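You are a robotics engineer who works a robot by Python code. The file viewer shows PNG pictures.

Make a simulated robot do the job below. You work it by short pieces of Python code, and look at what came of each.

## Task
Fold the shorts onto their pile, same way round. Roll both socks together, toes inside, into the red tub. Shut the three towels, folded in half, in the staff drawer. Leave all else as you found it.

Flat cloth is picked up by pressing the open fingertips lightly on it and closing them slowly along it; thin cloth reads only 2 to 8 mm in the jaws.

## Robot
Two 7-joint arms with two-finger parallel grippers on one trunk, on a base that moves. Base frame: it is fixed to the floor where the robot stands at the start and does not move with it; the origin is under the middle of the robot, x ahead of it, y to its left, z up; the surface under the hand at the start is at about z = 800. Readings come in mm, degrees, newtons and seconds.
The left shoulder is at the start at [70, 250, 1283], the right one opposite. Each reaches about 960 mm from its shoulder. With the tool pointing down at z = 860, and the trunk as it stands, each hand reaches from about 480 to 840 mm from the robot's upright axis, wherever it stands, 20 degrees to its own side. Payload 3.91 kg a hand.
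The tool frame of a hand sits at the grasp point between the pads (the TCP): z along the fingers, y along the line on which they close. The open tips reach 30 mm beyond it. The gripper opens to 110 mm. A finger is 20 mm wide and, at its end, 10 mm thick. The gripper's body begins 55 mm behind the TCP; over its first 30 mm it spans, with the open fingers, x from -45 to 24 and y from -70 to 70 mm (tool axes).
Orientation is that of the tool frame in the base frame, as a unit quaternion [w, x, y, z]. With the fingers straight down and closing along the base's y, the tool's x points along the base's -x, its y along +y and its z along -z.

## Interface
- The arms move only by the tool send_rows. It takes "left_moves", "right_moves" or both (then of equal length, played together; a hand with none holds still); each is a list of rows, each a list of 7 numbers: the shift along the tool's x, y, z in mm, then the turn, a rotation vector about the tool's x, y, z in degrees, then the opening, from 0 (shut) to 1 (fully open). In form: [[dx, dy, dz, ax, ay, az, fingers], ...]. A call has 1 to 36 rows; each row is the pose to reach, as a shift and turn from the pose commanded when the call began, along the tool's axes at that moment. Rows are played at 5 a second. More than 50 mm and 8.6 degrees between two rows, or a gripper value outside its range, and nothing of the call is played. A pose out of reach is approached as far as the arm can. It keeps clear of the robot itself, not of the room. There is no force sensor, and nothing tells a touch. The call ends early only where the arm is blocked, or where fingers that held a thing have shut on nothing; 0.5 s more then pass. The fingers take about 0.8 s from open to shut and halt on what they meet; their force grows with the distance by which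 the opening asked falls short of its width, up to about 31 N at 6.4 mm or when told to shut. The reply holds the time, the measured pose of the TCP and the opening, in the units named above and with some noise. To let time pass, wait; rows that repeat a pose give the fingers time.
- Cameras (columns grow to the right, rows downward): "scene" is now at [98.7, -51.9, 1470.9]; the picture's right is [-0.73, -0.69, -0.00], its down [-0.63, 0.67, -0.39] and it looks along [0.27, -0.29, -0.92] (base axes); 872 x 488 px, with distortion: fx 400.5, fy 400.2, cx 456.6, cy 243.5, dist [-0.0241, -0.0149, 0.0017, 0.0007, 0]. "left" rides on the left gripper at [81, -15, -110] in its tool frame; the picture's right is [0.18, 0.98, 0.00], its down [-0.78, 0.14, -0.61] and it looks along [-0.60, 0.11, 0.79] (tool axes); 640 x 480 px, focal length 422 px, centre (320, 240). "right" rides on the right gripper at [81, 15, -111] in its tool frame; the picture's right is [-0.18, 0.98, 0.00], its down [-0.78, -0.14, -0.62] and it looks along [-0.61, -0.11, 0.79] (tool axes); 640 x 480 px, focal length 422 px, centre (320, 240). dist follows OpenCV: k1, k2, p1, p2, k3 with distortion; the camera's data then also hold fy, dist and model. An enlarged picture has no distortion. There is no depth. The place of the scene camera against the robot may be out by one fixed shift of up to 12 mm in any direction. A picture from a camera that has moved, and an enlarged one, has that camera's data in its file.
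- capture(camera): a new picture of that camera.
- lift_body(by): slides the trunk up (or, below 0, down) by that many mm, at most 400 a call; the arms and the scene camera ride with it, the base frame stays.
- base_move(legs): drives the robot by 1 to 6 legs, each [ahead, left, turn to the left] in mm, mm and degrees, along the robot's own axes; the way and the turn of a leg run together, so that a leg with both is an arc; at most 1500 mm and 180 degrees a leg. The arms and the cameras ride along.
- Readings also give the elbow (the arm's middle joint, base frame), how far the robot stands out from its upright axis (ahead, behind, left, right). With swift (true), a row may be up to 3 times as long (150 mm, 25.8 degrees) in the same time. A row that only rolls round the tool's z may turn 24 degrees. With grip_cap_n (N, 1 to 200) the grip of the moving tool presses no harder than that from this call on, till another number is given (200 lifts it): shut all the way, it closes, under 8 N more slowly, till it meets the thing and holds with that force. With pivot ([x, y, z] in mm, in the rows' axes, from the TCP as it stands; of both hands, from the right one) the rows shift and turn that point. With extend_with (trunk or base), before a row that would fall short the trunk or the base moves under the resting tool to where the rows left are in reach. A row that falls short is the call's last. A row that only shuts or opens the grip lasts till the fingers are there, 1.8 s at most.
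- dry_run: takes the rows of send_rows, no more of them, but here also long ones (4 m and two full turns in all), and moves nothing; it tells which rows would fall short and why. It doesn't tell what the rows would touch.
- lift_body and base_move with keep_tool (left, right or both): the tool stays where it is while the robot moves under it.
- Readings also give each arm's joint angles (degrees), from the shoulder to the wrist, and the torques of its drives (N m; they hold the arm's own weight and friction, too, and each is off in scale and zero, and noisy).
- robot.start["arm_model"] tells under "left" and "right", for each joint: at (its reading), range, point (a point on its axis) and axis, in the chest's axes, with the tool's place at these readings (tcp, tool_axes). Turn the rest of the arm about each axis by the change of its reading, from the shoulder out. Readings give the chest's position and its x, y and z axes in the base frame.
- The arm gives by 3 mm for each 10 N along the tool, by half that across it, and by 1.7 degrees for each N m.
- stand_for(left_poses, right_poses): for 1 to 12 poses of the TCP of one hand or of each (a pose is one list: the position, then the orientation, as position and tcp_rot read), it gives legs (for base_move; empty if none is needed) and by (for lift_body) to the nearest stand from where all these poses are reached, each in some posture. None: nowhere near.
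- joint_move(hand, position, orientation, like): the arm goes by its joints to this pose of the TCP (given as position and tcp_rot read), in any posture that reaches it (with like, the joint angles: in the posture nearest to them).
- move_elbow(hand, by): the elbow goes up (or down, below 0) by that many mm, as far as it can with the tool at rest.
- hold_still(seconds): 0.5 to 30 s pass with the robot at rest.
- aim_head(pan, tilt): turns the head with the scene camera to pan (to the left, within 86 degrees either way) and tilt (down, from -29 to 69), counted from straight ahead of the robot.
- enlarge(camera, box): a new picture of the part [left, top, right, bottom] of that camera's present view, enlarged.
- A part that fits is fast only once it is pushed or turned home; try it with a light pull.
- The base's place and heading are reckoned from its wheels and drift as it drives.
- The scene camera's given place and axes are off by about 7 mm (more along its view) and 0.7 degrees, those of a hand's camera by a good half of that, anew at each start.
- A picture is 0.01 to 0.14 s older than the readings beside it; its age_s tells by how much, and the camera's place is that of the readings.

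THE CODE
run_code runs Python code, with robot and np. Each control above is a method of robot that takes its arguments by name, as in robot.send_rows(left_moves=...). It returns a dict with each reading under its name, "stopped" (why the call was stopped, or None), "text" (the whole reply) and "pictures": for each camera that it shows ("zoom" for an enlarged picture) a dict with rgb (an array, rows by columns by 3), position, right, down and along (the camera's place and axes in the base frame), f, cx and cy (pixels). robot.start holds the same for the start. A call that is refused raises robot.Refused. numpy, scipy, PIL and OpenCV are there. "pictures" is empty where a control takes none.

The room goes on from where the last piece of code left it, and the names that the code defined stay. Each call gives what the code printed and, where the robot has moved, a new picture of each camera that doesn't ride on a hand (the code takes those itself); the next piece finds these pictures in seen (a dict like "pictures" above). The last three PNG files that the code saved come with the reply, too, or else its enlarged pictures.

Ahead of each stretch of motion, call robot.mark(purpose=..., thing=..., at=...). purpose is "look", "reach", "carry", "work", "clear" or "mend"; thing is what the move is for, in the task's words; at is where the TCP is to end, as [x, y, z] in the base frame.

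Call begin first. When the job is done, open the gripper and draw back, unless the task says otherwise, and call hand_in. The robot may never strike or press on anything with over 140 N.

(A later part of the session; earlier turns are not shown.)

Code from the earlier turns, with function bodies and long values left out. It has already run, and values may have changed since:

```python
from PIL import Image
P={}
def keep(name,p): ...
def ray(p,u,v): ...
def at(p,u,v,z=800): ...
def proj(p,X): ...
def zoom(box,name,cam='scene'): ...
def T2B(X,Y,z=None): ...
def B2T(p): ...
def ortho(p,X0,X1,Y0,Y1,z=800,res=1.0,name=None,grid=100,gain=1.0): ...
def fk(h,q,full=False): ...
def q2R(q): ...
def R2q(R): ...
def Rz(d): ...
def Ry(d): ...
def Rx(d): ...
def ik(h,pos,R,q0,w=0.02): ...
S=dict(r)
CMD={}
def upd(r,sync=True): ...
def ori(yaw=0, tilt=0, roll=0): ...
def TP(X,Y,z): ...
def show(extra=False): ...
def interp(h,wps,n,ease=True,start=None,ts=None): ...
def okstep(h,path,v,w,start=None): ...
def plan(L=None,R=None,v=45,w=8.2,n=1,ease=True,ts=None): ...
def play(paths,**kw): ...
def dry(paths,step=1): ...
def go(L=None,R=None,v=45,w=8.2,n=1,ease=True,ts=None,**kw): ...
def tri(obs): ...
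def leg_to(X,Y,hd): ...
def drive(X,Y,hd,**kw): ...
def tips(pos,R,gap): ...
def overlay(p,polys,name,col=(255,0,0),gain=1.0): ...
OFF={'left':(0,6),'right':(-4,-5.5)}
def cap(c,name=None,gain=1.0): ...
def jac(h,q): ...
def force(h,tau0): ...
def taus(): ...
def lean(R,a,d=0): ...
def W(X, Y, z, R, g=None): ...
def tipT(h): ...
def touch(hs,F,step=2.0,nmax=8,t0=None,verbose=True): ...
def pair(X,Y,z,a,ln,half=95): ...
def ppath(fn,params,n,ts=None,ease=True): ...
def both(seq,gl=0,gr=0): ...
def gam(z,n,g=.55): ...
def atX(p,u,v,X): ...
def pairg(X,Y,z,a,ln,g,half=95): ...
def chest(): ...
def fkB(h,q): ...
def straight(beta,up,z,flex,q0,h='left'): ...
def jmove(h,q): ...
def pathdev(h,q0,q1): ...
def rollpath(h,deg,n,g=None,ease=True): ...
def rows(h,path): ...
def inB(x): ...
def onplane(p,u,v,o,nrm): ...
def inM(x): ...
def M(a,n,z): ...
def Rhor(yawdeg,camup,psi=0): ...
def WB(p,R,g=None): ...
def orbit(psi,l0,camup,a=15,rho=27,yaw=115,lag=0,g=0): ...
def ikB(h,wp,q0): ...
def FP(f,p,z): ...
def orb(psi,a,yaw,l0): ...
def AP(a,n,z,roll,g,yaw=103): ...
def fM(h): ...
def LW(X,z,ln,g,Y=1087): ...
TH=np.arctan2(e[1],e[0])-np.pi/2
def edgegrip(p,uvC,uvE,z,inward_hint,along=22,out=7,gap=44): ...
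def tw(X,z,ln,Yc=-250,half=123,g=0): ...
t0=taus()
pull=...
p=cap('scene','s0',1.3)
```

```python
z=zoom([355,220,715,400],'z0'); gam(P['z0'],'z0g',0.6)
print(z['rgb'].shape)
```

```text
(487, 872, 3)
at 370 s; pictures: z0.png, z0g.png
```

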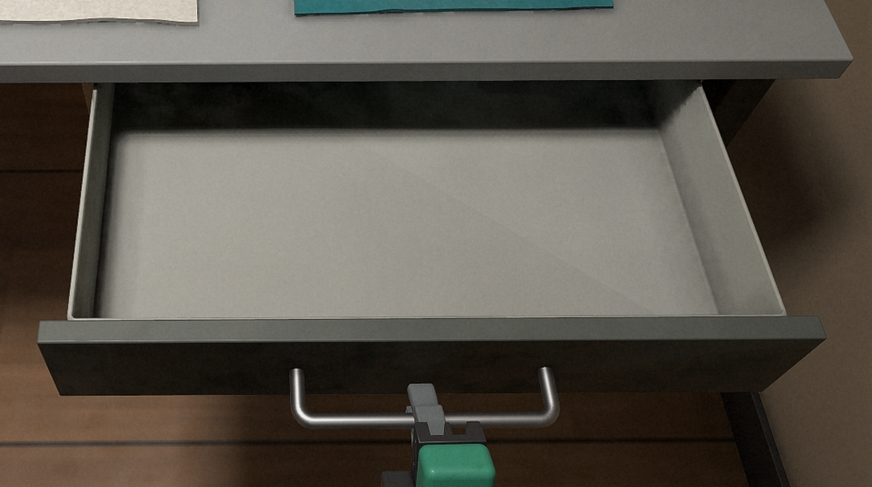

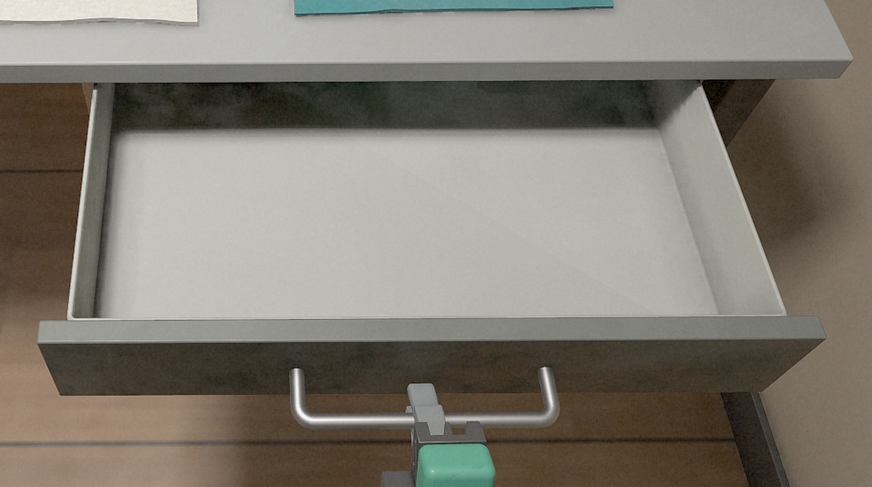

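```python
z=P['z0']
def atY(p,u,v,Y):
    d=B2T(ray(p,u,v)); o=B2T(p['position']); return o+d*(Y-o[1])/d[1]
print('cam',B2T(z['position']))
print('table edge',B2T(at(z,400,62,800)), atX(z,400,80,413))
for zz in (745,755,765):
    print(zz,'front top',[B2T(at(z,*uv,zz)) for uv in [(39,342),(826,339),(39,321),(817,316)]])
    print('   walls',[B2T(at(z,*uv,zz)) for uv in [(70,314),(96,86),(784,312),(700,84)]])
for Y in(-455,-460,-465):
    print(Y,[atY(z,*uv,Y) for uv in [(719,314),(660,135),(646,86)]])
for Y in(75,80,85):
    print(Y,[atY(z,*uv,Y) for uv in [(96,316),(110,135),(115,86)]])
print(atX(z,59,395,166),atX(z,762,393,166),atX(z,39,342,166),atX(z,826,339,166))
```

```text
cam [-122.7  -47.2 1459.7]
table edge [ 414.5 -190.3  800. ] [ 413.  -193.2  776. ]
745 front top [array([178.7, 110.2, 745. ]), array([ 177.5, -506.4,  745. ]), array([196.2, 112.3, 745. ]), array([ 196.7, -506.5,  745. ])]
   walls [array([201.9,  88.4, 745. ]), array([431.7,  88.1, 745. ]), array([ 200.2, -481.4,  745. ]), array([ 430.9, -483.5,  745. ])]
755 front top [array([174.5, 108. , 755. ]), array([ 173.3, -500. ,  755. ]), array([191.7, 110.1, 755. ]), array([ 192.2, -500.1,  755. ])]
   walls [array([197.4,  86.5, 755. ]), array([423.9,  86.2, 755. ]), array([ 195.7, -475.4,  755. ]), array([ 423.2, -477.4,  755. ])]
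765 front top [array([170.3, 105.8, 765. ]), array([ 169.1, -493.5,  765. ]), array([187.2, 107.9, 765. ]), array([ 187.7, -493.7,  765. ])]
   walls [array([192.8,  84.6, 765. ]), array([416.2,  84.3, 765. ]), array([ 191.2, -469.3,  765. ]), array([ 415.4, -471.3,  765. ])]
-455 [array([ 220.8, -455. ,  696.3]), array([ 405.5, -455. ,  697.3]), array([ 462.3, -455. ,  701.6])]
-460 [array([ 225. , -460. ,  686.9]), array([ 412. , -460. ,  687.9]), array([ 469.4, -460. ,  692.3])]
-465 [array([ 229.2, -465. ,  677.5]), array([ 418.5, -465. ,  678.6]), array([ 476.6, -465. ,  683. ])]
75 [array([221.1,  75. , 698.5]), array([395. ,  75. , 716.8]), array([454.6,  75. , 715.3])]
80 [array([235.2,  80. , 667.4]), array([416.1,  80. , 686.4]), array([478.3,  80. , 684.8])]
85 [array([249.2,  85. , 636.2]), array([437.3,  85. , 656. ]), array([501.9,  85. , 654.4])]
[166.  105.3 664.3] [ 166.  -489.1  659. ] [166.  103.5 775.1] [ 166.  -488.9  772.3]
at 370 s; pictures: none, as the robot has not moved
```

```python
pull=T2B(-1,0.001,0)
p0=np.array(S['right_position'],float)
dd=dry(plan(R=[(p0+105*pull,None,None)],v=30))
if 'every row' in dd['text']:
    robot.mark(purpose='work',thing='staff drawer',at=[float(x) for x in p0+100*pull])
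    for d in (20,40,60,80,100):
        tq=taus()
        go(R=[(p0+d*pull,None,None)],v=12)
        lag=B2T(np.array(S['right_position'])-CMD['right'][0]); print(d,lag,B2T(force('right',tq['right'])),S['right_finger_gap'])
        if lag[0]>3.5 or S['stopped']: break
show(True)
p=cap('scene','s0',1.3)
```

```text
5 rows: every row is in reach
20 [1.5 0.1 0. ] [ 3.5 -4.3 -7. ] 11.9
40 [1.4 0.1 0.2] [ 0.6 -0.5  3.8] 11.9
60 [1.2 0.3 0.4] [ 1.3  0.8 -0.5] 11.9
80 [1.5 0.3 0.4] [ 1.5  1.2 -1.5] 11.9
100 [1.6 0.3 0.5] [-0.1 -0.2  0.5] 11.9
left T [110.  184.2 950. ] yaw,tilt,roll [-87.1  -1.6   9.8] gap 50.0 q [75.3, 60.3, -99.1, 141.6, 58.1, -83.6, -2.4] elb [  17.2  537.7 1193.9] tau [18.72, 3.19, 8.72, 4.33, -0.12, 0.02, -0.1]
right T [  15.7 -188.7  708.1] yaw,tilt,roll [ 90.7   0.2 -60.5] gap 11.9 q [19.3, 37.9, -107.0, 111.9, -50.4, -88.5, 21.4] elb [ -93.7 -530.2  941.1] tau [3.24, 5.96, 0.14, 6.11, 0.3, -0.31, -0.02]
base T [-262.6  -50.6] hd 0.1 chest z 1251.8 out [420.0, 290.0, 660.0, 560.0] t 373.7 stopped None
at 374 s; pictures: scene, s0.png
```

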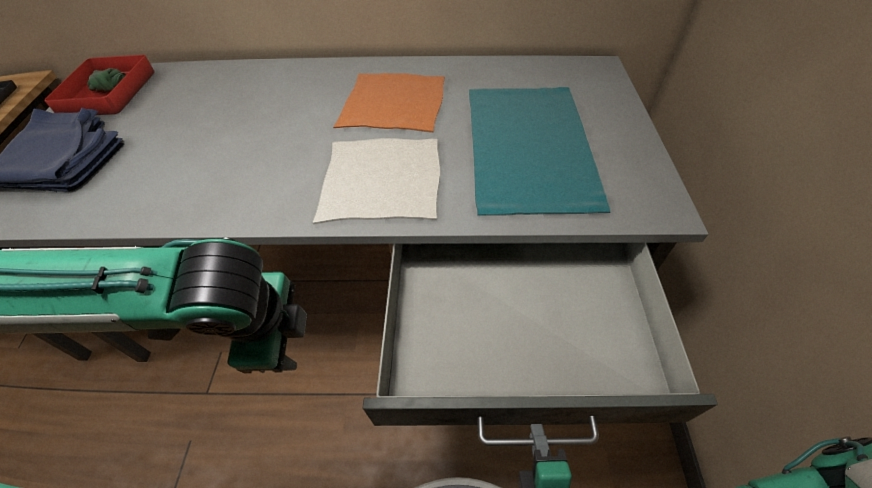

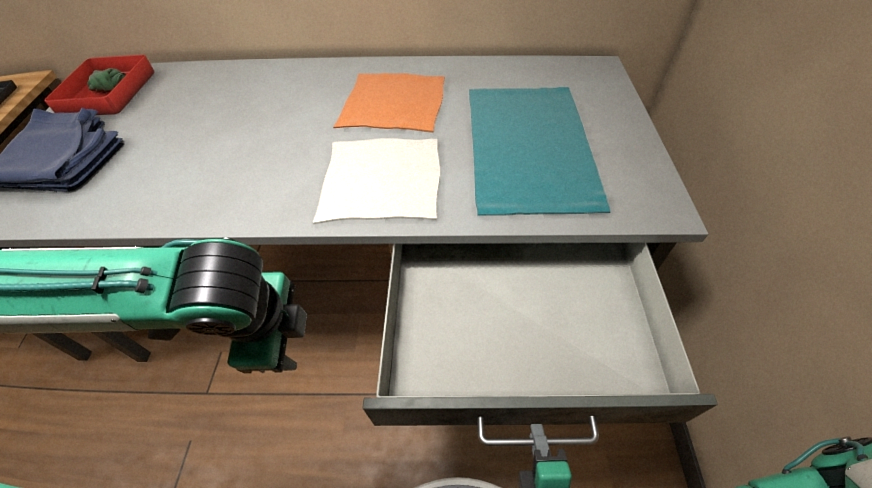

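```python
z=zoom([345,220,745,450],'z0'); gam(P['z0'],'z0g',0.6)
z1=zoom([440,70,660,230],'z1')
```

```text
at 374 s; pictures: z0.png, z0g.png, z1.png
```

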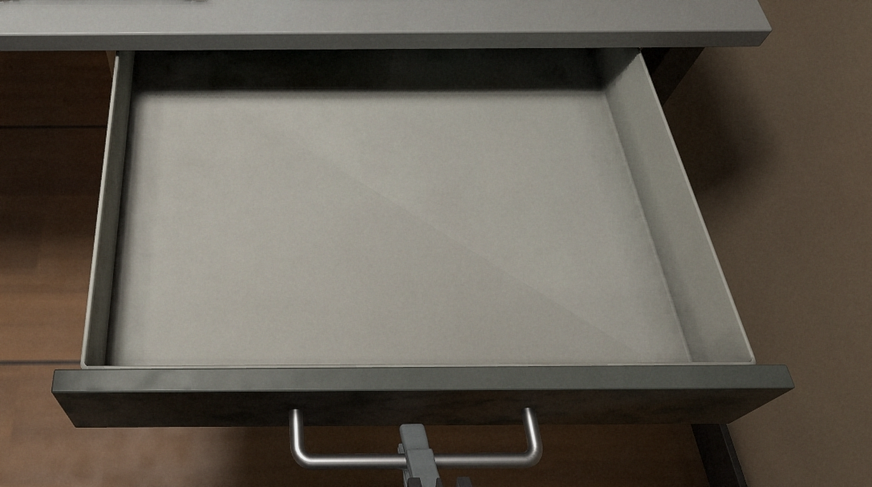

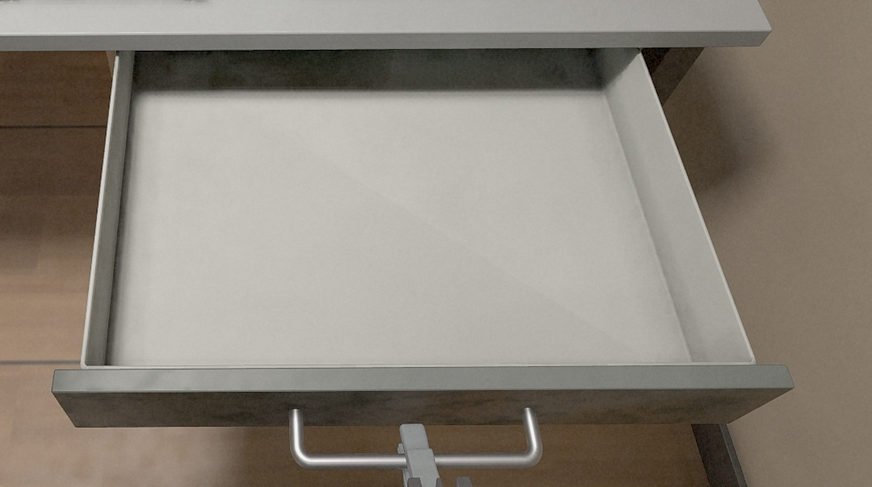

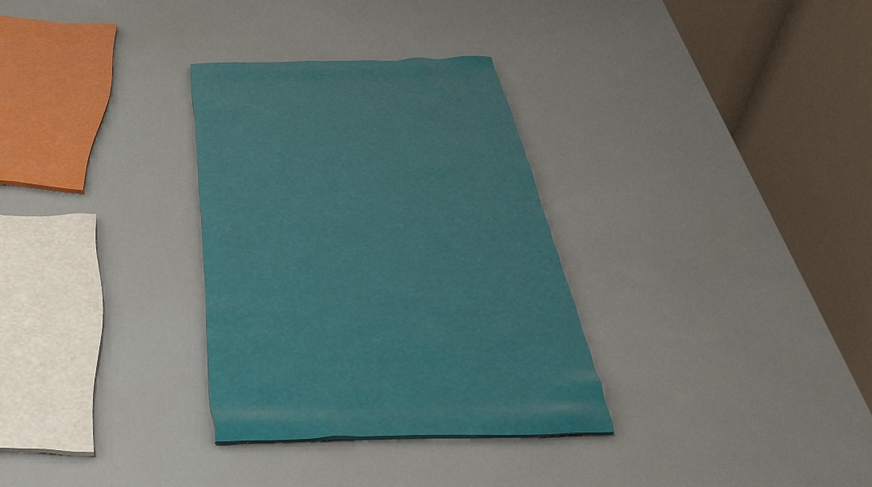

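```python
z1=P['z1']
C=np.array([B2T(at(z1,*uv,804)) for uv in [(191,64),(491,56),(613,431),(215,441)]]); print(C)
z=P['z0']
print([B2T(at(z,*uv,772)) for uv in [(52,392),(794,387),(53,370),(786,365)]],[B2T(at(z,*uv,760)) for uv in [(84,363),(750,360),(120,53),(636,50)]])
print(S['chest position'],OFF)
```

```text
[[ 975.7  -94.1  804. ]
 [ 988.7 -396.1  804. ]
 [ 478.3 -394.6  804. ]
 [ 470.1  -98.5  804. ]]
[array([ 68.9, 105.3, 772. ]), array([  69. , -488.9,  772. ]), array([ 86.1, 106.8, 772. ]), array([  86.2, -489.5,  772. ])] [array([ 95.2,  84.6, 760. ]), array([  94.1, -468.9,  760. ]), array([420.5,  83.3, 760. ]), array([ 421.2, -471.1,  760. ])]
[-263.2, 32.7, 1251.8] {'left': (0, 6), 'right': (-4, -5.5)}
at 374 s; pictures: none, as the robot has not moved
```

```python
am=robot.start['arm_model']; print({h:[j['range'] for j in am[h]['joints']] if 'joints' in am[h] else am[h] for h in am if h in('left','right')})
def pose7(w): return [float(x) for x in w[0]]+R2q(w[1])
pl=[W(723,-126,805,ori(-90)),W(700,-126,1100,ori(-90))]; pr=[W(725,-365,798,ori(90)),W(700,-365,1100,ori(90))]
print(robot.stand_for(left_poses=[pose7(w) for w in pl],right_poses=[pose7(w) for w in pr])['text'])
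pl=[W(395,-126,1100,ori(-90)),W(395,-126,920,ori(-90)),W(140,-126,690,ori(-90))]; pr=[W(395,-365,1100,ori(90)),W(395,-365,920,ori(90)),W(140,-365,690,ori(90))]
print(robot.stand_for(left_poses=[pose7(w) for w in pl],right_poses=[pose7(w) for w in pr])['text'])
```

```text
{'left': {'at': [7.68, -9.97, -35.52, 101.44, -4.26, -113.24, 35.28], 'range': [[-66.0, 170.0], [-23.0, 147.0], [-147.0, 147.0], [2.0, 144.0], [-164.0, 164.0], [-115.0, 115.0], [-172.0, 172.0]], 'point': [[67.4, 177.2, 0.1], [67.4, 252.8, -0.1], [83.5, 231.8, -117.1], [136.7, 171.3, -386.0], [231.3, 103.4, -356.9], [420.2, -28.9, -256.1], [420.6, -28.8, -311.1]], 'axis': [[0.0, -1.0, 0.0022], [0.9908, 0.0003, 0.1356], [-0.1336, 0.1753, 0.9754], [-0.5947, -0.8015, 0.0626], [-0.7505, 0.5256, -0.4005], [-0.5716, -0.8205, -0.0055], [-0.0085, -0.0008, 1.0]], 'slides': [False, False, False, False, False, False, False], 'tcp': [421.8, -28.7, -446.1], 'tool_axes': [[-0.9999, -0.0073, -0.0085], [-0.0073, 1.0, 0.0008], [0.0085, 0.0008, -1.0]]}, 'right': {'at': [-7.95, 104.35, -35.08, 124.89, 75.77, -47.08, 36.86], 'range': [[-66.0, 170.0], [-23.0, 147.0], [-147.0, 147.0], [2.0, 144.0], [-164.0, 164.0], [-115.0, 115.0], [-172.0, 172.0]], 'point': [[67.4, -171.6, 0.8], [67.4, -247.2, 1.0], [71.5, -363.3, 30.7], [95.6, -637.3, 86.9], [173.7, -603.3, 2.2], [320.5, -493.6, -170.3], [320.3, -494.0, -225.3]], 'axis': [[0.0, -1.0, 0.0022], [-0.9907, 0.0003, 0.1363], [0.0338, -0.9682, 0.2478], [0.6775, 0.2044, 0.7066], [0.5834, 0.4357, -0.6854], [0.6008, -0.7994, 0.0032], [-0.003, -0.0062, -1.0]], 'slides': [False, False, False, False, False, False, False], 'tcp': [319.9, -494.8, -360.3], 'tool_axes': [[-1.0, -0.0012, 0.003], [-0.0012, 1.0, -0.0062], [-0.003, -0.0062, -1.0]]}}
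legs: [[525.0, 225.0, 0.0], [0.0, 0.0, -30.0]]
by: -100.0
legs: [[75.0, 0.0, 0.0]]
by: 0.0
at 374 s; pictures: scene
```

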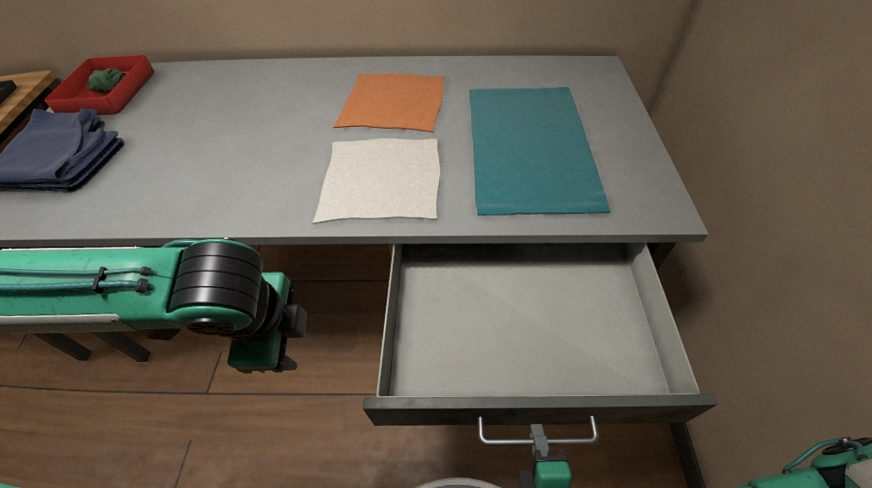

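```python
def ev(h,wps,base,chz,q0=None,verbose=False):
    c=np.array(T2B(base[0],base[1],chz)); A=Rz(base[2]+np.degrees(TH))
    q=np.array(q0 if q0 is not None else S[h+'_joint angles'],float); out=[]
    for w in wps:
        q,e=ik(h,A.T@(w[0]-c),A.T@w[1],q,w=.02)
        _,_,pts=fk(h,q,True); el=B2T(c+A@pts[3])
        out.append((round(e,1),q.round(0),el.round(0)))
        if verbose: print(h,out[-1])
    return out
qL=[50,30,-60,70,0,-80,0]; qR=[50,30,-60,70,0,-80,0]
print(S['left_joint angles'])
for base in [(-20,-50,0),(-20,-70,-15),(-10,-70,-20),(0,-80,-15)]:
  for chz in (1252,1200):
    print(base,chz)
    ev('left',[W(723,-126,805,ori(-90)),W(680,-126,1090,ori(-90))],base,chz,qL,True)
    ev('right',[W(725,-365,798,ori(90)),W(680,-365,1090,ori(90))],base,chz,qR,True)
```

```text
[75.3, 60.3, -99.1, 141.6, 58.1, -83.6, -2.4]
(-20, -50, 0) 1252
left (np.float64(10.4), array([ 70., -21., -75.,   8.,  65., -73., -60.]), array([ 394.,   41., 1133.]))
left (np.float64(0.0), array([  86.,   -5.,  -69.,   50.,   73., -103.,  -38.]), array([ 443.,  148., 1230.]))
right (np.float64(0.0), array([ 54.,  22., -44.,  48.,  47., -88., -77.]), array([ 362., -435., 1047.]))
right (np.float64(0.0), array([  74.,   36.,  -51.,   74.,   68., -113.,  -61.]), array([ 372., -518., 1172.]))
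(-20, -50, 0) 1200
left (np.float64(0.8), array([ 72., -21., -56.,  11.,  47., -80., -60.]), array([ 401.,   44., 1099.]))
left (np.float64(0.0), array([  84.,  -10.,  -53.,   47.,   58., -113.,  -42.]), array([ 439.,  121., 1175.]))
right (np.float64(0.0), array([ 57.,  24., -44.,  54.,  48., -93., -74.]), array([ 364., -450., 1010.]))
right (np.float64(0.0), array([  83.,   37.,  -59.,   72.,   76., -113.,  -59.]), array([ 376., -524., 1170.]))
(-20, -70, -15) 1252
left (np.float64(0.0), array([ 54.,   9., -47.,  51.,  41., -91., -47.]), array([ 442.,  116., 1031.]))
left (np.float64(0.0), array([  76.,   19.,  -57.,   74.,   68., -113.,  -28.]), array([ 503.,  169., 1172.]))
right (np.float64(7.5), array([ 69., -10., -35.,   6.,  31., -74., -91.]), array([ 362., -346., 1131.]))
right (np.float64(0.0), array([  77.,    8.,  -47.,   55.,   53., -113.,  -71.]), array([ 349., -465., 1176.]))
(-20, -70, -15) 1200
left (np.float64(0.0), array([ 57.,  10., -46.,  57.,  43., -97., -45.]), array([452., 125., 994.]))
left (np.float64(0.0), array([  84.,   20.,  -62.,   72.,   76., -113.,  -27.]), array([ 510.,  172., 1170.]))
right (np.float64(0.1), array([ 69.,  -6., -40.,  18.,  35., -84., -88.]), array([ 359., -369., 1075.]))
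right (np.float64(0.0), array([  84.,    9.,  -54.,   52.,   63., -113.,  -69.]), array([ 353., -473., 1174.]))
(-10, -70, -20) 1252
left (np.float64(0.0), array([ 51.,  18., -47.,  62.,  44., -93., -42.]), array([ 465.,  139., 1018.]))
left (np.float64(0.0), array([  75.,   28.,  -57.,   82.,   72., -113.,  -23.]), array([ 530.,  183., 1171.]))
right (np.float64(16.3), array([ 69., -15., -36.,   6.,  30., -72., -91.]), array([ 350., -345., 1133.]))
right (np.float64(0.0), array([  77.,   -0.,  -44.,   50.,   48., -113.,  -74.]), array([ 343., -445., 1178.]))
(-10, -70, -20) 1200
left (np.float64(0.0), array([ 53.,  19., -46.,  66.,  46., -99., -40.]), array([475., 146., 981.]))
left (np.float64(0.0), array([  84.,   28.,  -63.,   80.,   80., -113.,  -21.]), array([ 537.,  185., 1169.]))
right (np.float64(5.9), array([ 73., -15., -35.,   6.,  30., -78., -91.]), array([ 357., -346., 1106.]))
right (np.float64(0.0), array([  84.,    1.,  -52.,   48.,   58., -113.,  -72.]), array([ 347., -455., 1175.]))
(0, -80, -15) 1252
left (np.float64(0.0), array([ 52.,  12., -48.,  59.,  42., -93., -44.]), array([ 456.,  131., 1019.]))
left (np.float64(0.0), array([  76.,   22.,  -58.,   80.,   71., -113.,  -24.]), array([ 522.,  179., 1171.]))
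right (np.float64(0.0), array([ 63.,  -4., -43.,  24.,  36., -82., -85.]), array([ 361., -388., 1086.]))
right (np.float64(0.0), array([  77.,   11.,  -52.,   62.,   60., -113.,  -65.]), array([ 360., -495., 1175.]))
(0, -80, -15) 1200
left (np.float64(0.0), array([ 54.,  14., -47.,  64.,  44., -99., -42.]), array([467., 138., 982.]))
left (np.float64(0.0), array([  84.,   22.,  -63.,   78.,   79., -113.,  -23.]), array([ 528.,  181., 1169.]))
right (np.float64(0.0), array([ 64.,  -1., -46.,  35.,  40., -89., -81.]), array([ 358., -413., 1037.]))
right (np.float64(0.0), array([  84.,   12.,  -58.,   60.,   68., -113.,  -63.]), array([ 364., -502., 1172.]))
at 374 s; pictures: none, as the robot has not moved
```

```python
def pair(X,z,ln,Yc,half,g=0,rot=0,dz=(3,-3)):
    c,s=np.cos(np.radians(rot)),np.sin(np.radians(rot))
    return (W(X-s*half,Yc+c*half,z+dz[0],lean(ori(-90+rot),ln,rot),g),W(X+s*half,Yc-c*half,z+dz[1],lean(ori(90+rot),ln,rot),g))
for base,chz,seq in [((-5,-70,-8),1252,[pair(726,802,0,-245,120),pair(700,1000,10,-245,120),pair(660,1100,20,-245,120)]),
                 ((-200,-70,-8),1252,[pair(465,1100,20,-245,120),pair(390,1050,15,-298,120),pair(390,910,15,-298,120),pair(270,800,10,-298,120),pair(150,690,-5,-298,120)]),
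                 ((-200,-70,-18),1252,[pair(465,1100,20,-245,120),pair(390,1050,15,-298,120),pair(390,910,15,-298,120),pair(270,800,10,-298,120),pair(150,690,-5,-298,120)]),
                 ((-230,-80,-18),1252,[pair(465,1100,20,-245,120),pair(390,1050,15,-298,120),pair(390,910,15,-298,120),pair(270,800,10,-298,120),pair(150,690,-5,-298,120)])]:
    print(base,chz)
    ev('left',[s[0] for s in seq],base,chz,qL,True); ev('right',[s[1] for s in seq],base,chz,qR,True)
```

```text
(-5, -70, -8) 1252
left (np.float64(0.0), array([ 57.,  -1., -48.,  43.,  38., -89., -51.]), array([ 432.,  100., 1045.]))
left (np.float64(0.0), array([  61.,    5.,  -45.,   74.,   37., -110.,  -39.]), array([ 453.,  142., 1070.]))
left (np.float64(0.0), array([  70.,   11.,  -54.,   90.,   47., -113.,  -25.]), array([ 478.,  181., 1131.]))
right (np.float64(0.0), array([ 58.,   9., -46.,  40.,  42., -87., -79.]), array([ 362., -423., 1056.]))
right (np.float64(0.0), array([  60.,   20.,  -40.,   75.,   45., -105.,  -67.]), array([ 343., -495., 1076.]))
right (np.float64(0.0), array([  61.,   25.,  -35.,   93.,   46., -111.,  -60.]), array([ 331., -526., 1087.]))
(-200, -70, -8) 1252
left (np.float64(0.0), array([  70.,   11.,  -54.,   90.,   47., -113.,  -25.]), array([ 283.,  181., 1131.]))
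left (np.float64(0.0), array([  68.,    8.,  -61.,   94.,   52., -113.,  -13.]), array([ 277.,  155., 1113.]))
left (np.float64(0.0), array([  58.,   10.,  -69.,   91.,   43., -100.,  -14.]), array([ 247.,  174., 1050.]))
left (np.float64(0.0), array([ 46.,  11., -76.,  98.,  37., -98.,  -5.]), array([195., 188., 979.]))
left (np.float64(0.0), array([ 34.,  10., -80.,  94.,  40., -91.,  -4.]), array([131., 190., 924.]))
right (np.float64(0.0), array([  66.,   31.,  -47.,   93.,   55., -104.,  -55.]), array([ 130., -560., 1126.]))
right (np.float64(0.0), array([  58.,   42.,  -44.,  103.,   60., -104.,  -54.]), array([  62., -615., 1101.]))
right (np.float64(0.0), array([ 46.,  42., -49., 100.,  52., -90., -56.]), array([  24., -611., 1050.]))
right (np.float64(0.0), array([ 30.,  50., -52., 110.,  48., -82., -50.]), array([ -65., -640., 1029.]))
right (np.float64(0.0), array([ 20.,  51., -57., 107.,  49., -79., -50.]), array([-110., -638., 1011.]))
(-200, -70, -18) 1252
left (np.float64(0.0), array([  71.,   27.,  -55.,  100.,   54., -113.,  -17.]), array([ 325.,  200., 1144.]))
left (np.float64(0.0), array([  69.,   22.,  -61.,  103.,   58., -113.,   -5.]), array([ 321.,  164., 1123.]))
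left (np.float64(0.0), array([  58.,   23.,  -69.,  100.,   47., -100.,   -6.]), array([ 293.,  185., 1062.]))
left (np.float64(0.0), array([ 46.,  22., -76., 106.,  40., -97.,   3.]), array([246., 191., 994.]))
left (np.float64(0.0), array([ 34.,  20., -80., 100.,  42., -88.,   4.]), array([186., 191., 937.]))
right (np.float64(0.0), array([  70.,   16.,  -50.,   83.,   52., -102.,  -60.]), array([ 108., -534., 1133.]))
right (np.float64(0.0), array([  62.,   27.,  -48.,   94.,   56., -105.,  -59.]), array([  47., -587., 1095.]))
right (np.float64(0.0), array([ 51.,  28., -53.,  91.,  48., -91., -62.]), array([  10., -580., 1038.]))
right (np.float64(0.0), array([ 37.,  37., -56., 103.,  45., -86., -57.]), array([ -86., -607.,  998.]))
right (np.float64(0.0), array([ 27.,  40., -61., 100.,  46., -85., -57.]), array([-142., -607.,  977.]))
(-230, -80, -18) 1252
left (np.float64(0.0), array([  69.,   26.,  -51.,   95.,   50., -113.,  -24.]), array([ 292.,  185., 1133.]))
left (np.float64(0.0), array([  67.,   22.,  -58.,  100.,   55., -113.,  -11.]), array([ 288.,  157., 1115.]))
left (np.float64(0.0), array([  57.,   24.,  -65.,   97.,   46., -100.,  -12.]), array([ 259.,  178., 1055.]))
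left (np.float64(0.0), array([ 44.,  23., -71., 104.,  39., -97.,  -2.]), array([209., 191., 988.]))
left (np.float64(0.0), array([ 33.,  21., -74.,  99.,  42., -89.,  -1.]), array([150., 191., 934.]))
right (np.float64(0.0), array([  71.,   12.,  -50.,   75.,   50., -100.,  -63.]), array([  95., -520., 1141.]))
right (np.float64(0.0), array([  63.,   23.,  -48.,   88.,   54., -104.,  -62.]), array([  39., -576., 1099.]))
right (np.float64(0.0), array([ 53.,  23., -52.,  85.,  47., -91., -64.]), array([   4., -569., 1040.]))
right (np.float64(0.0), array([ 39.,  33., -55.,  98.,  44., -87., -59.]), array([ -91., -599.,  991.]))
right (np.float64(0.0), array([ 29.,  36., -60.,  96.,  46., -87., -58.]), array([-148., -600.,  967.]))
at 374 s; pictures: none, as the robot has not moved
```

```python
def baseT():
    x,y,hd=S['robot x, y, heading']; b=B2T([x,y]); return (b[0],b[1],hd-np.degrees(TH))
def pre(w,base):
    b0=baseT(); A=Rz(b0[2]-base[2])
    return (T2B(b0[0],b0[1],0)+A@(w[0]-T2B(base[0],base[1],0)),A@w[1],w[2])
BP=(-8,-70,-8)
hl,hr=pair(712,955,0,-245,120,50/110.2,rot=2)
hl0,hr0=pre(hl,BP),pre(hr,BP); print(B2T(hl0[0]),B2T(hr0[0]))
p0,R0,_=CMD['right']; p0=np.array(S['right_position'],float); zt=R0[:,2]
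robot.mark(purpose='clear',thing='staff drawer',at=[float(x) for x in p0-45*zt])
go(R=[(p0,None,0.36)])
print(S['right_finger_gap'])
Lw=[(CMD['left'][0]+TP(20,-5,5),None,None),(CMD['left'][0]+TP(150,-90,30),None,None),hl0]
Rw=[(p0-45*zt,None,None),W(90,-230,880,lean(ori(93),25),50/110.2),hr0]
pl=plan(L=Lw,R=Rw,ts=[0.15,0.55,1])
dd=dry(pl)
for w in pl['right']: print(B2T(w[0]+30*w[1][:,2]).round(0),end=' ')
```

```text
[453.9  -4.4 988. ] [ 495.9 -240.7  982. ]
40.0
25 rows: right hand would fall short: row 12, 13, 14, 15 (row 12: joint 4 at its end (1 is at the shoulder); short by 27.0 mm and 4.0 degrees; another posture of the arm reaches the last pose; with extend_with the robot looks for a place from which the rows are in reach)
[  33. -188.  695.] [  23. -188.  698.] [  14. -188.  702.] [   6. -189.  708.] [   3. -189.  715.] [   3. -190.  724.] [   6. -192.  739.] [  13. -196.  758.] [  22. -201.  781.] [  34. -207.  807.] [  48. -214.  832.] [  64. -221.  855.] [  82. -227.  874.] [ 101. -233.  886.] [ 127. -237.  898.] [ 159. -239.  908.] [ 197. -241.  918.] [ 237. -242.  927.] [ 279. -243.  934.] [ 321. -243.  940.] [ 362. -242.  945.] [ 401. -242.  948.] [ 437. -241.  950.] [ 468. -241.  951.] [ 496. -241.  952.]
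at 375 s; pictures: scene
```

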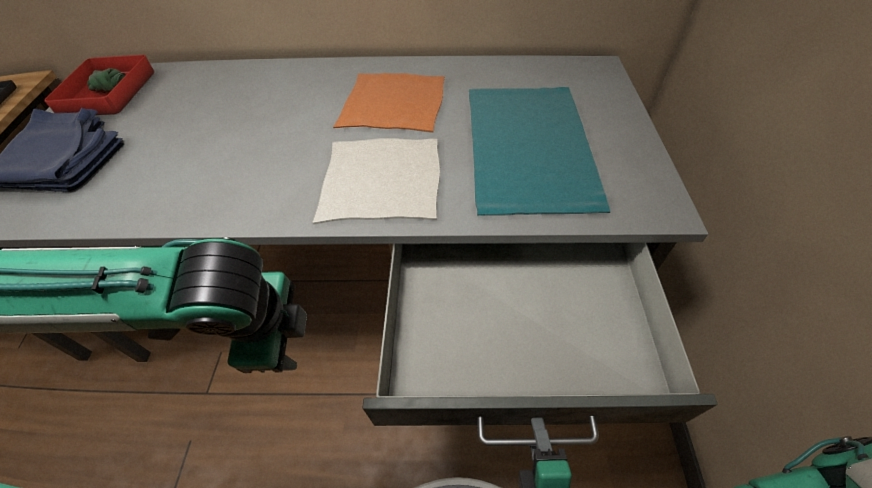

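```python
Rw=[(p0-42*zt,None,None),W(60,-215,815,lean(ori(92),25),None),W(210,-238,870,lean(ori(96),8),50/110.2),hr0]
Lw=[(CMD['left'][0]+TP(15,-5,3),None,None),(CMD['left'][0]+TP(100,-55,18),None,None),(CMD['left'][0]+TP(200,-115,28),None,None),hl0]
pl=plan(L=Lw,R=Rw,ts=[0.15,0.48,0.7,1])
dd=dry(pl)
for w in pl['right']: print(B2T(w[0]+30*w[1][:,2]).round(0),end=' ')
if 'every row' in dd['text']:
    robot.mark(purpose='reach',thing='teal towel',at=[float(x) for x in hr[0]])
    play(pl); show()
```

```text
25 rows: every row is in reach
[  33. -188.  695.] [  24. -188.  698.] [  16. -188.  702.] [   9. -189.  707.] [   5. -189.  714.] [   5. -189.  721.] [   8. -191.  732.] [  13. -194.  746.] [  22. -198.  762.] [  32. -203.  780.] [  45. -209.  798.] [  58. -214.  813.] [  79. -220.  827.] [ 112. -226.  840.] [ 151. -232.  852.] [ 191. -236.  864.] [ 230. -239.  876.] [ 268. -242.  889.] [ 307. -243.  900.] [ 344. -244.  911.] [ 380. -244.  921.] [ 414. -243.  930.] [ 445. -242.  939.] [ 472. -242.  946.] [ 496. -241.  952.] left T [454.2  -4.5 987.3] yaw,tilt,roll [-80.2   0.1   0.1] gap 50.0 q [82.8, 13.0, -88.3, 63.5, 83.4, -86.7, -29.2] elb [ 199.4  269.8 1202.9] tau 
right T [ 496.8 -240.7  981. ] yaw,tilt,roll [99.8  0.1  0.1] gap 49.0 q [74.8, 21.4, -70.9, 58.1, 70.9, -93.4, -66.4] elb [ 172.  -429.1 1159.1] tau 
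base T [-262.6  -50.6] hd 0.1 chest z 1251.5 out [820.0, 290.0, 390.0, 460.0] t 380.5 stopped None
at 381 s; pictures: scene
```

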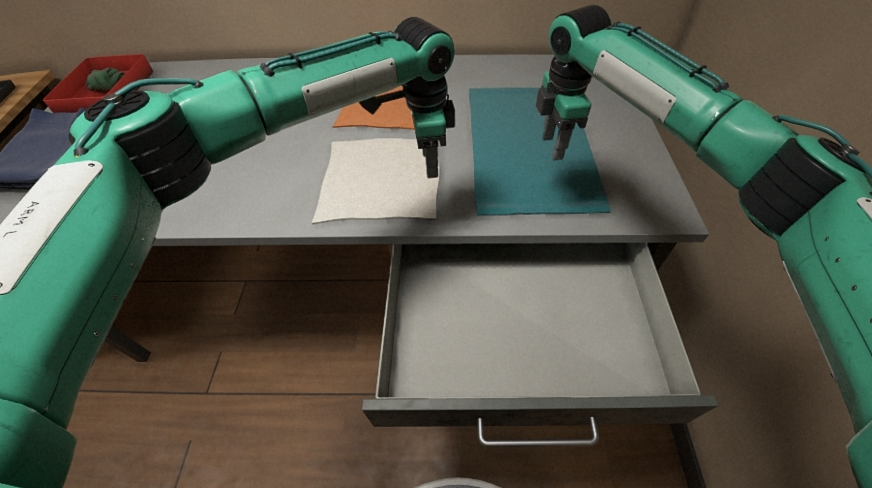

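```python
robot.mark(purpose='reach',thing='teal towel',at=[float(x) for x in hr[0]])
drive(*BP); show()
p=cap('scene','s0',1.2); ortho(p,50,1250,-650,350,803,1.3,'o0')
pl_=cap('left','l0'); pr_=cap('right','r0')
a=ortho(pl_,420,1050,-450,-50,804,1.0,grid=50); b=ortho(pr_,420,1050,-450,-50,797,1.0,grid=50)
Image.fromarray(np.hstack([a,b])).save('o1.png')
```

```text
left T [ 707.2 -123.1  989.4] yaw,tilt,roll [-87.9  -0.    0.3] gap 50.0 q [82.9, 13.1, -88.3, 63.8, 83.3, -86.7, -29.0] elb [ 493.5  183.9 1204.1] tau 
right T [ 716.7 -362.8  982.7] yaw,tilt,roll [92.1  0.1 -0.1] gap 49.0 q [74.7, 21.5, -70.8, 58.5, 70.9, -93.5, -66.2] elb [ 371.3 -506.2 1159. ] tau 
base T [ -8.  -70.4] hd -8.1 chest z 1251.6 out [820.0, 290.0, 390.0, 460.0] t 382.9 stopped None
at 383 s; pictures: scene, l0.png, r0.png, o1.png
```

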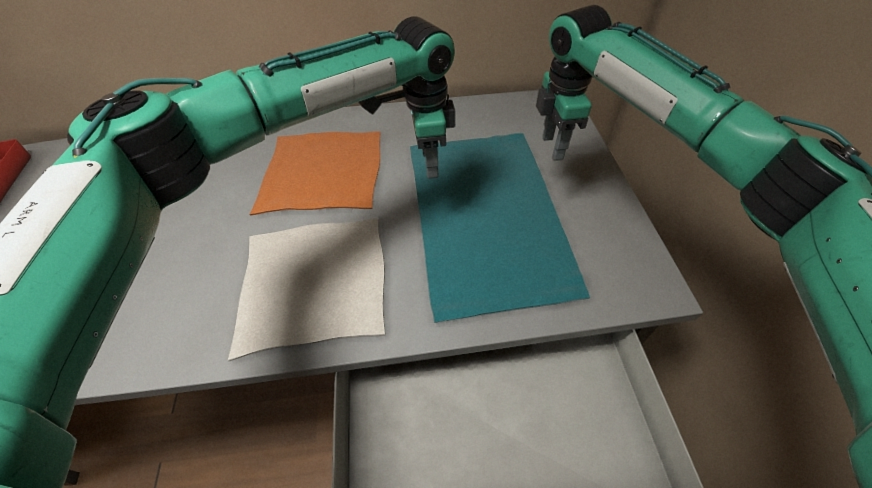

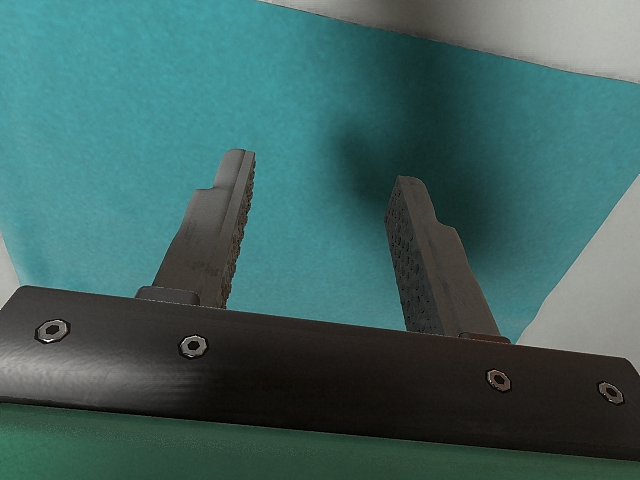

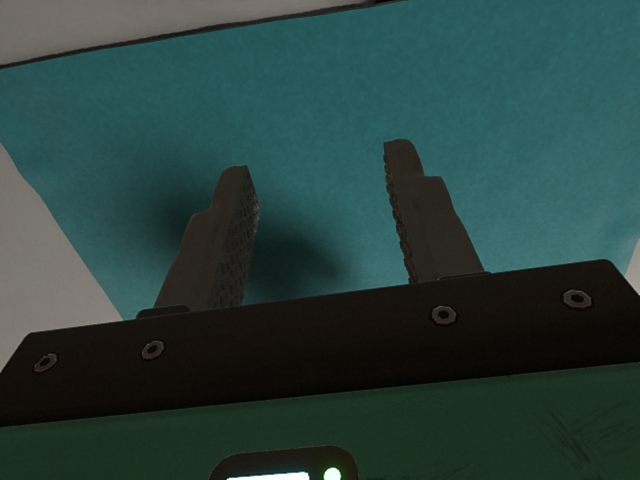

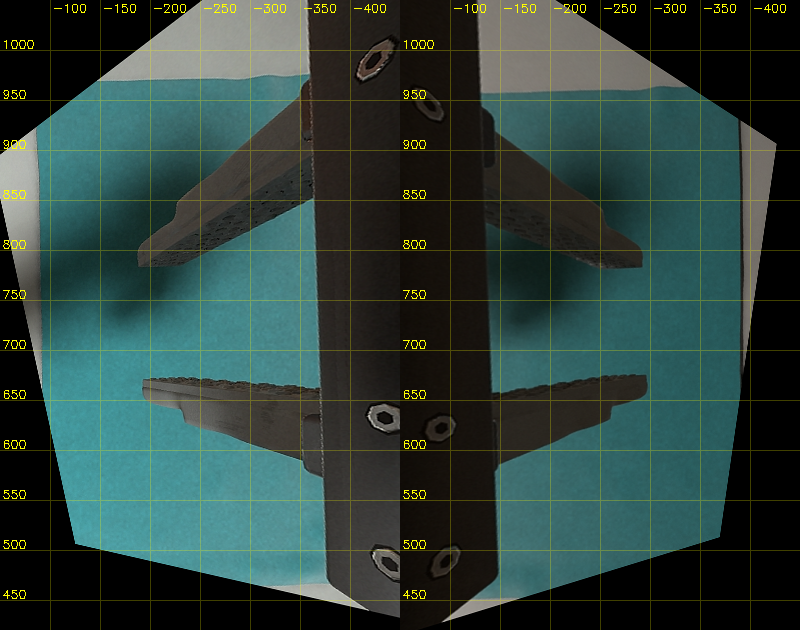

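```python
ortho(P['s0'],300,1250,-650,350,803,1.3,'o0')
g=50/110.2
tl=W(714.5,-121,814,ori(-88),g); tr=W(711,-361,808,ori(92),g)
pl=plan(L=[tl],R=[tr]); dd=dry(pl)
if 'every row' in dd['text']:
    robot.mark(purpose='reach',thing='teal towel',at=[float(x) for x in tr[0]])
    play(pl); show(True)
    t0=taus()
    pl_=cap('left','l0'); pr_=cap('right','r0')
```

```text
4 rows: every row is in reach
left T [ 715.3 -121.3  842.6] yaw,tilt,roll [-88.   -0.1   0.1] gap 50.0 q [72.4, 8.4, -91.8, 51.4, 78.5, -75.6, -35.0] elb [ 478.3  152.9 1131. ] tau [37.06, -1.0, 9.22, 2.09, -0.07, 0.11, -0.03]
right T [ 711.6 -361.4  836.2] yaw,tilt,roll [92.2  0.1  0.1] gap 49.0 q [65.1, 17.6, -72.8, 49.2, 66.2, -81.1, -70.5] elb [ 361.5 -477.7 1095.1] tau [29.27, 0.22, 6.69, 3.04, 0.02, 0.06, -0.03]
base T [ -8.1 -70.3] hd -8.1 chest z 1251.9 out [820.0, 290.0, 360.0, 440.0] t 384.1 stopped None
at 384 s; pictures: scene, o0.png, l0.png, r0.png
```

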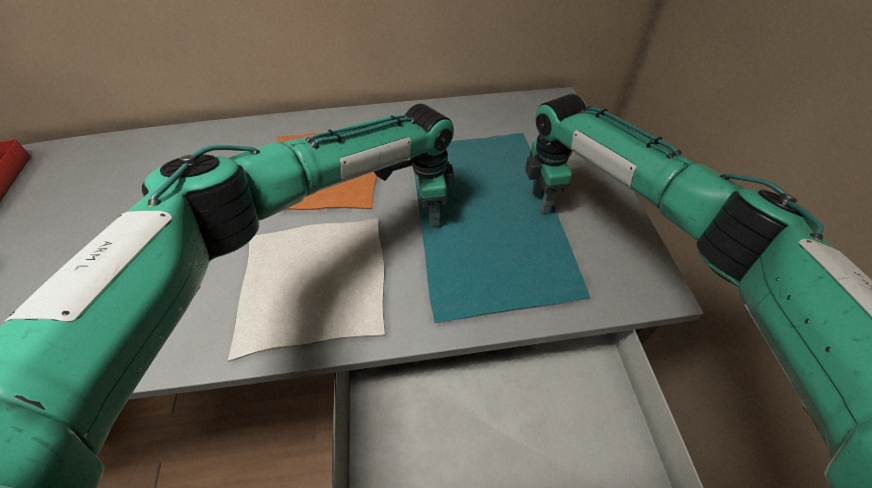

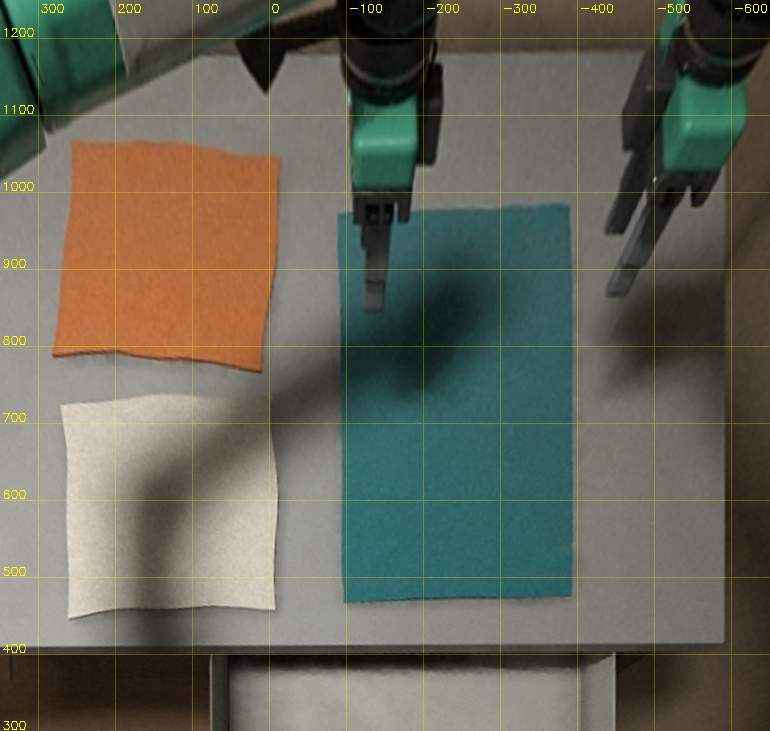

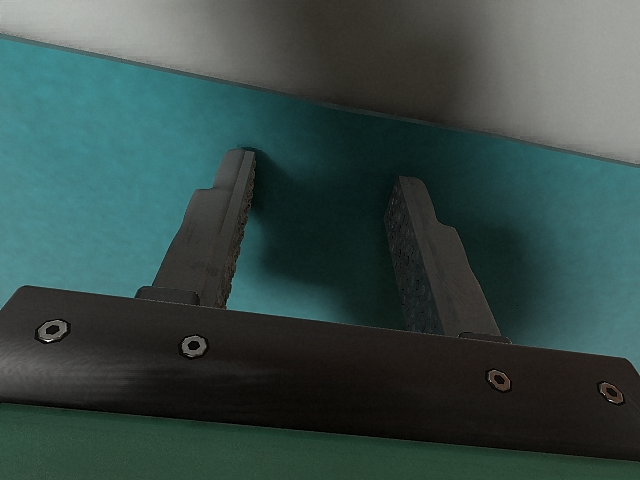

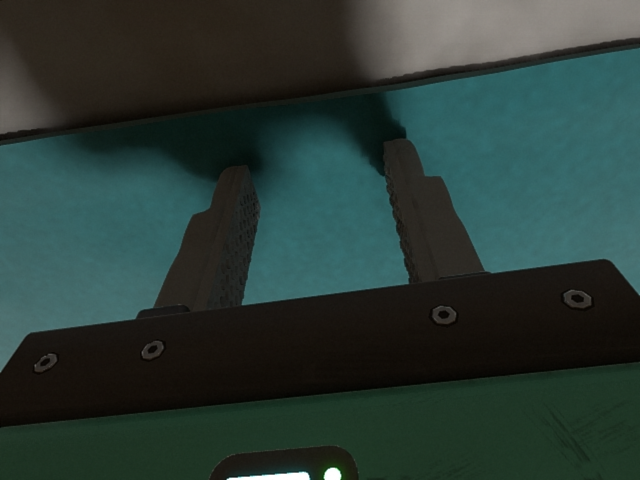

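```python
z=zoom([400,150,600,262],'z0')
polys=tips(np.array(S['left_position']),q2R(S['left_tcp_rot']),50)+tips(np.array(S['right_position']),q2R(S['right_tcp_rot']),49)
overlay(z,polys,'z0',gain=1.6)
```

```text
at 384 s; pictures: z0.png
```

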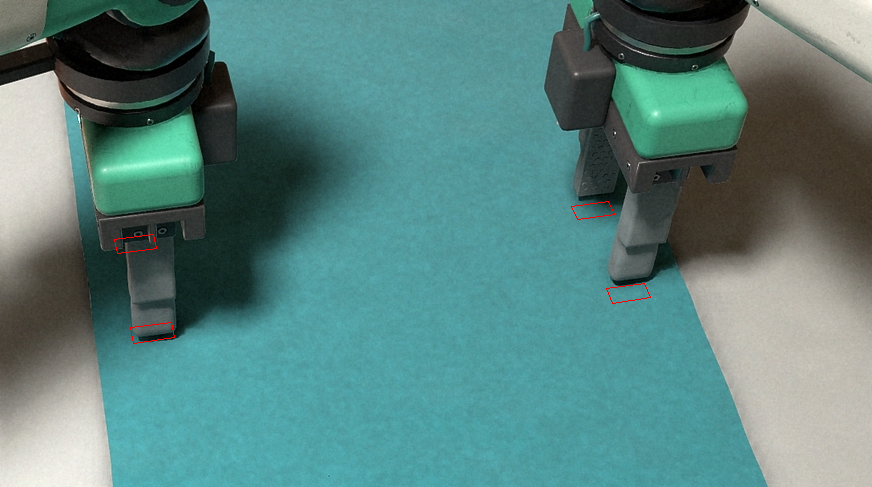

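```python
z=P['z0']
for zz in (806,809,812): print(zz,B2T(at(z,156,336,zz)),B2T(at(z,633,281,zz)),B2T(at(z,598,195,zz)))
zz=zoom([395,120,615,335],'z1')
a=ortho(zz,440,1010,-420,-70,805,0.7,'o0',grid=50,gain=1.3)
```

```text
806 [ 688.1 -124.3  806. ] [ 689.7 -367.4  806. ] [ 751.4 -366.   806. ]
809 [ 685.6 -124.2  809. ] [ 687.2 -366.1  809. ] [ 748.6 -364.7  809. ]
812 [ 683.1 -124.   812. ] [ 684.6 -364.8  812. ] [ 745.8 -363.5  812. ]
at 384 s; pictures: z1.png, o0.png
```

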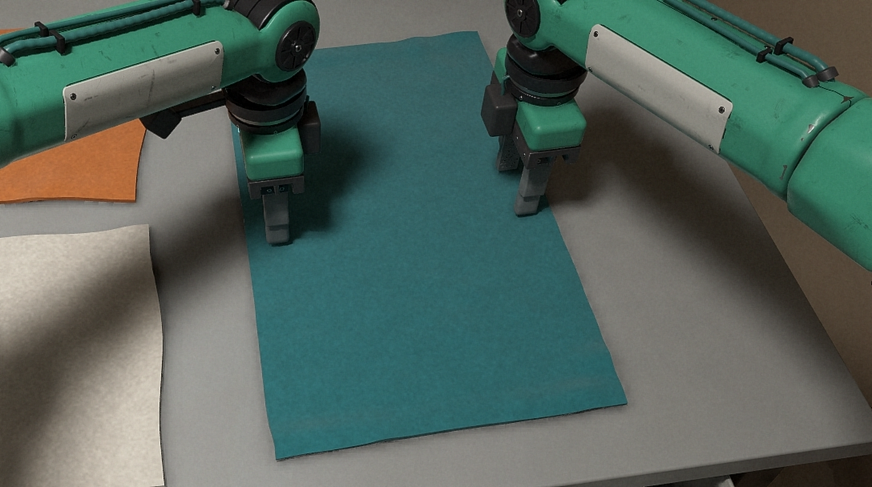

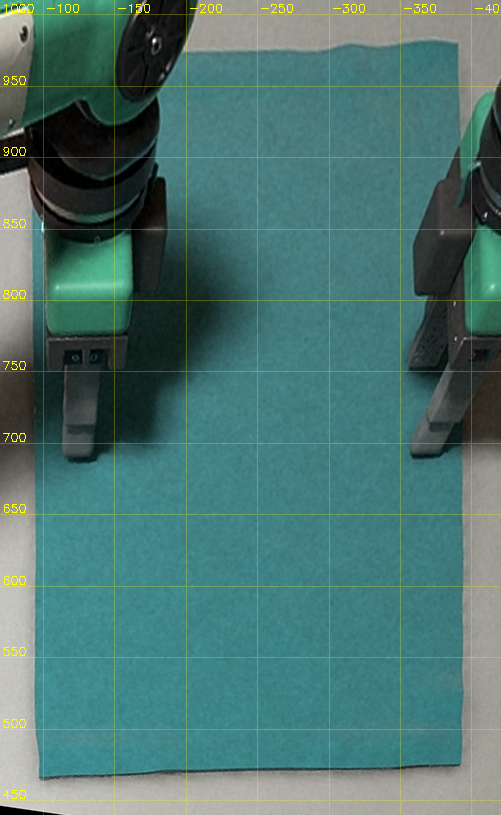

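```python
robot.mark(purpose='reach',thing='teal towel',at=[float(x) for x in W(715.5,-361,798,ori(92))[0]])
go(L=[W(715.5,-121,808,ori(-88))],R=[W(715,-361,802,ori(92))])
for h in('left','right'): print(h,tipT(h),force(h,t0[h]))
touch(['left','right'],{'left':4,'right':4},step=2.0,nmax=5,t0=t0)
for h in('left','right'): print(h,tipT(h),force(h,t0[h]))
```

```text
left [ 716.6 -121.   807.3] [1.  0.6 1.1]
right [ 716.2 -360.6  801.5] [-0.3  0.   2.7]
left 836.0 836.9 [0.9 0.  4.5]
right 830.0 831.1 [-1.1  0.1  5.3]
left [ 716.7 -121.3  806.9] [0.9 0.  4.5]
right [ 716.4 -360.6  801.1] [-1.1  0.1  5.3]
at 386 s; pictures: scene
```

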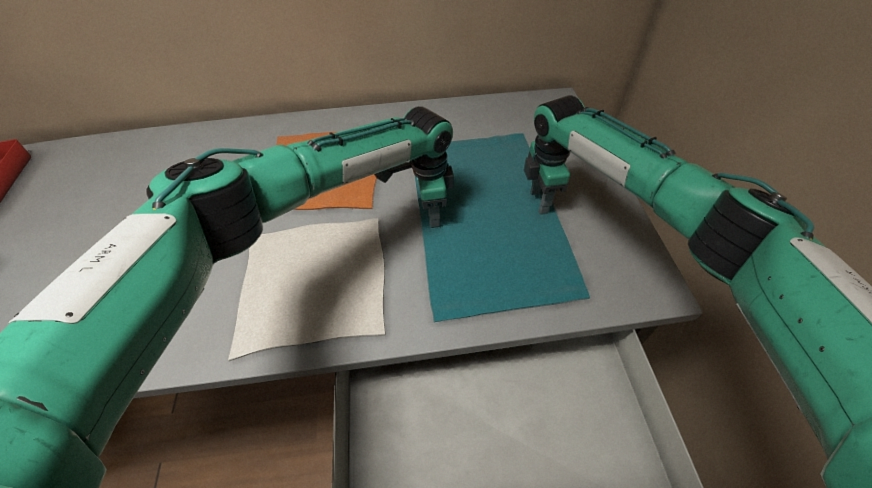

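```python
robot.mark(purpose='work',thing='teal towel',at=[float(x) for x in CMD['right'][0]])
go(L=[(CMD['left'][0]-[0,0,0.7],None,0)],R=[(CMD['right'][0]-[0,0,0.5],None,0)],n=10,ease=False)
print(S['left_finger_gap'],S['right_finger_gap'],[force(h,t0[h]) for h in('left','right')])
zz=zoom([395,120,615,335],'z1')
a=ortho(zz,440,1010,-420,-70,805,0.7,'o0',grid=50,gain=1.3)
pl_=cap('left'); pr_=cap('right'); Image.fromarray(np.hstack([pl_['rgb'],np.clip(pr_['rgb']*1.6,0,255).astype(np.uint8)])).save('lr.png')
```

```text
4.0 4.0 [array([-0.4, -0.8,  7. ]), array([-1.6,  0.1,  6.2])]
at 390 s; pictures: scene, z1.png, o0.png, lr.png
```

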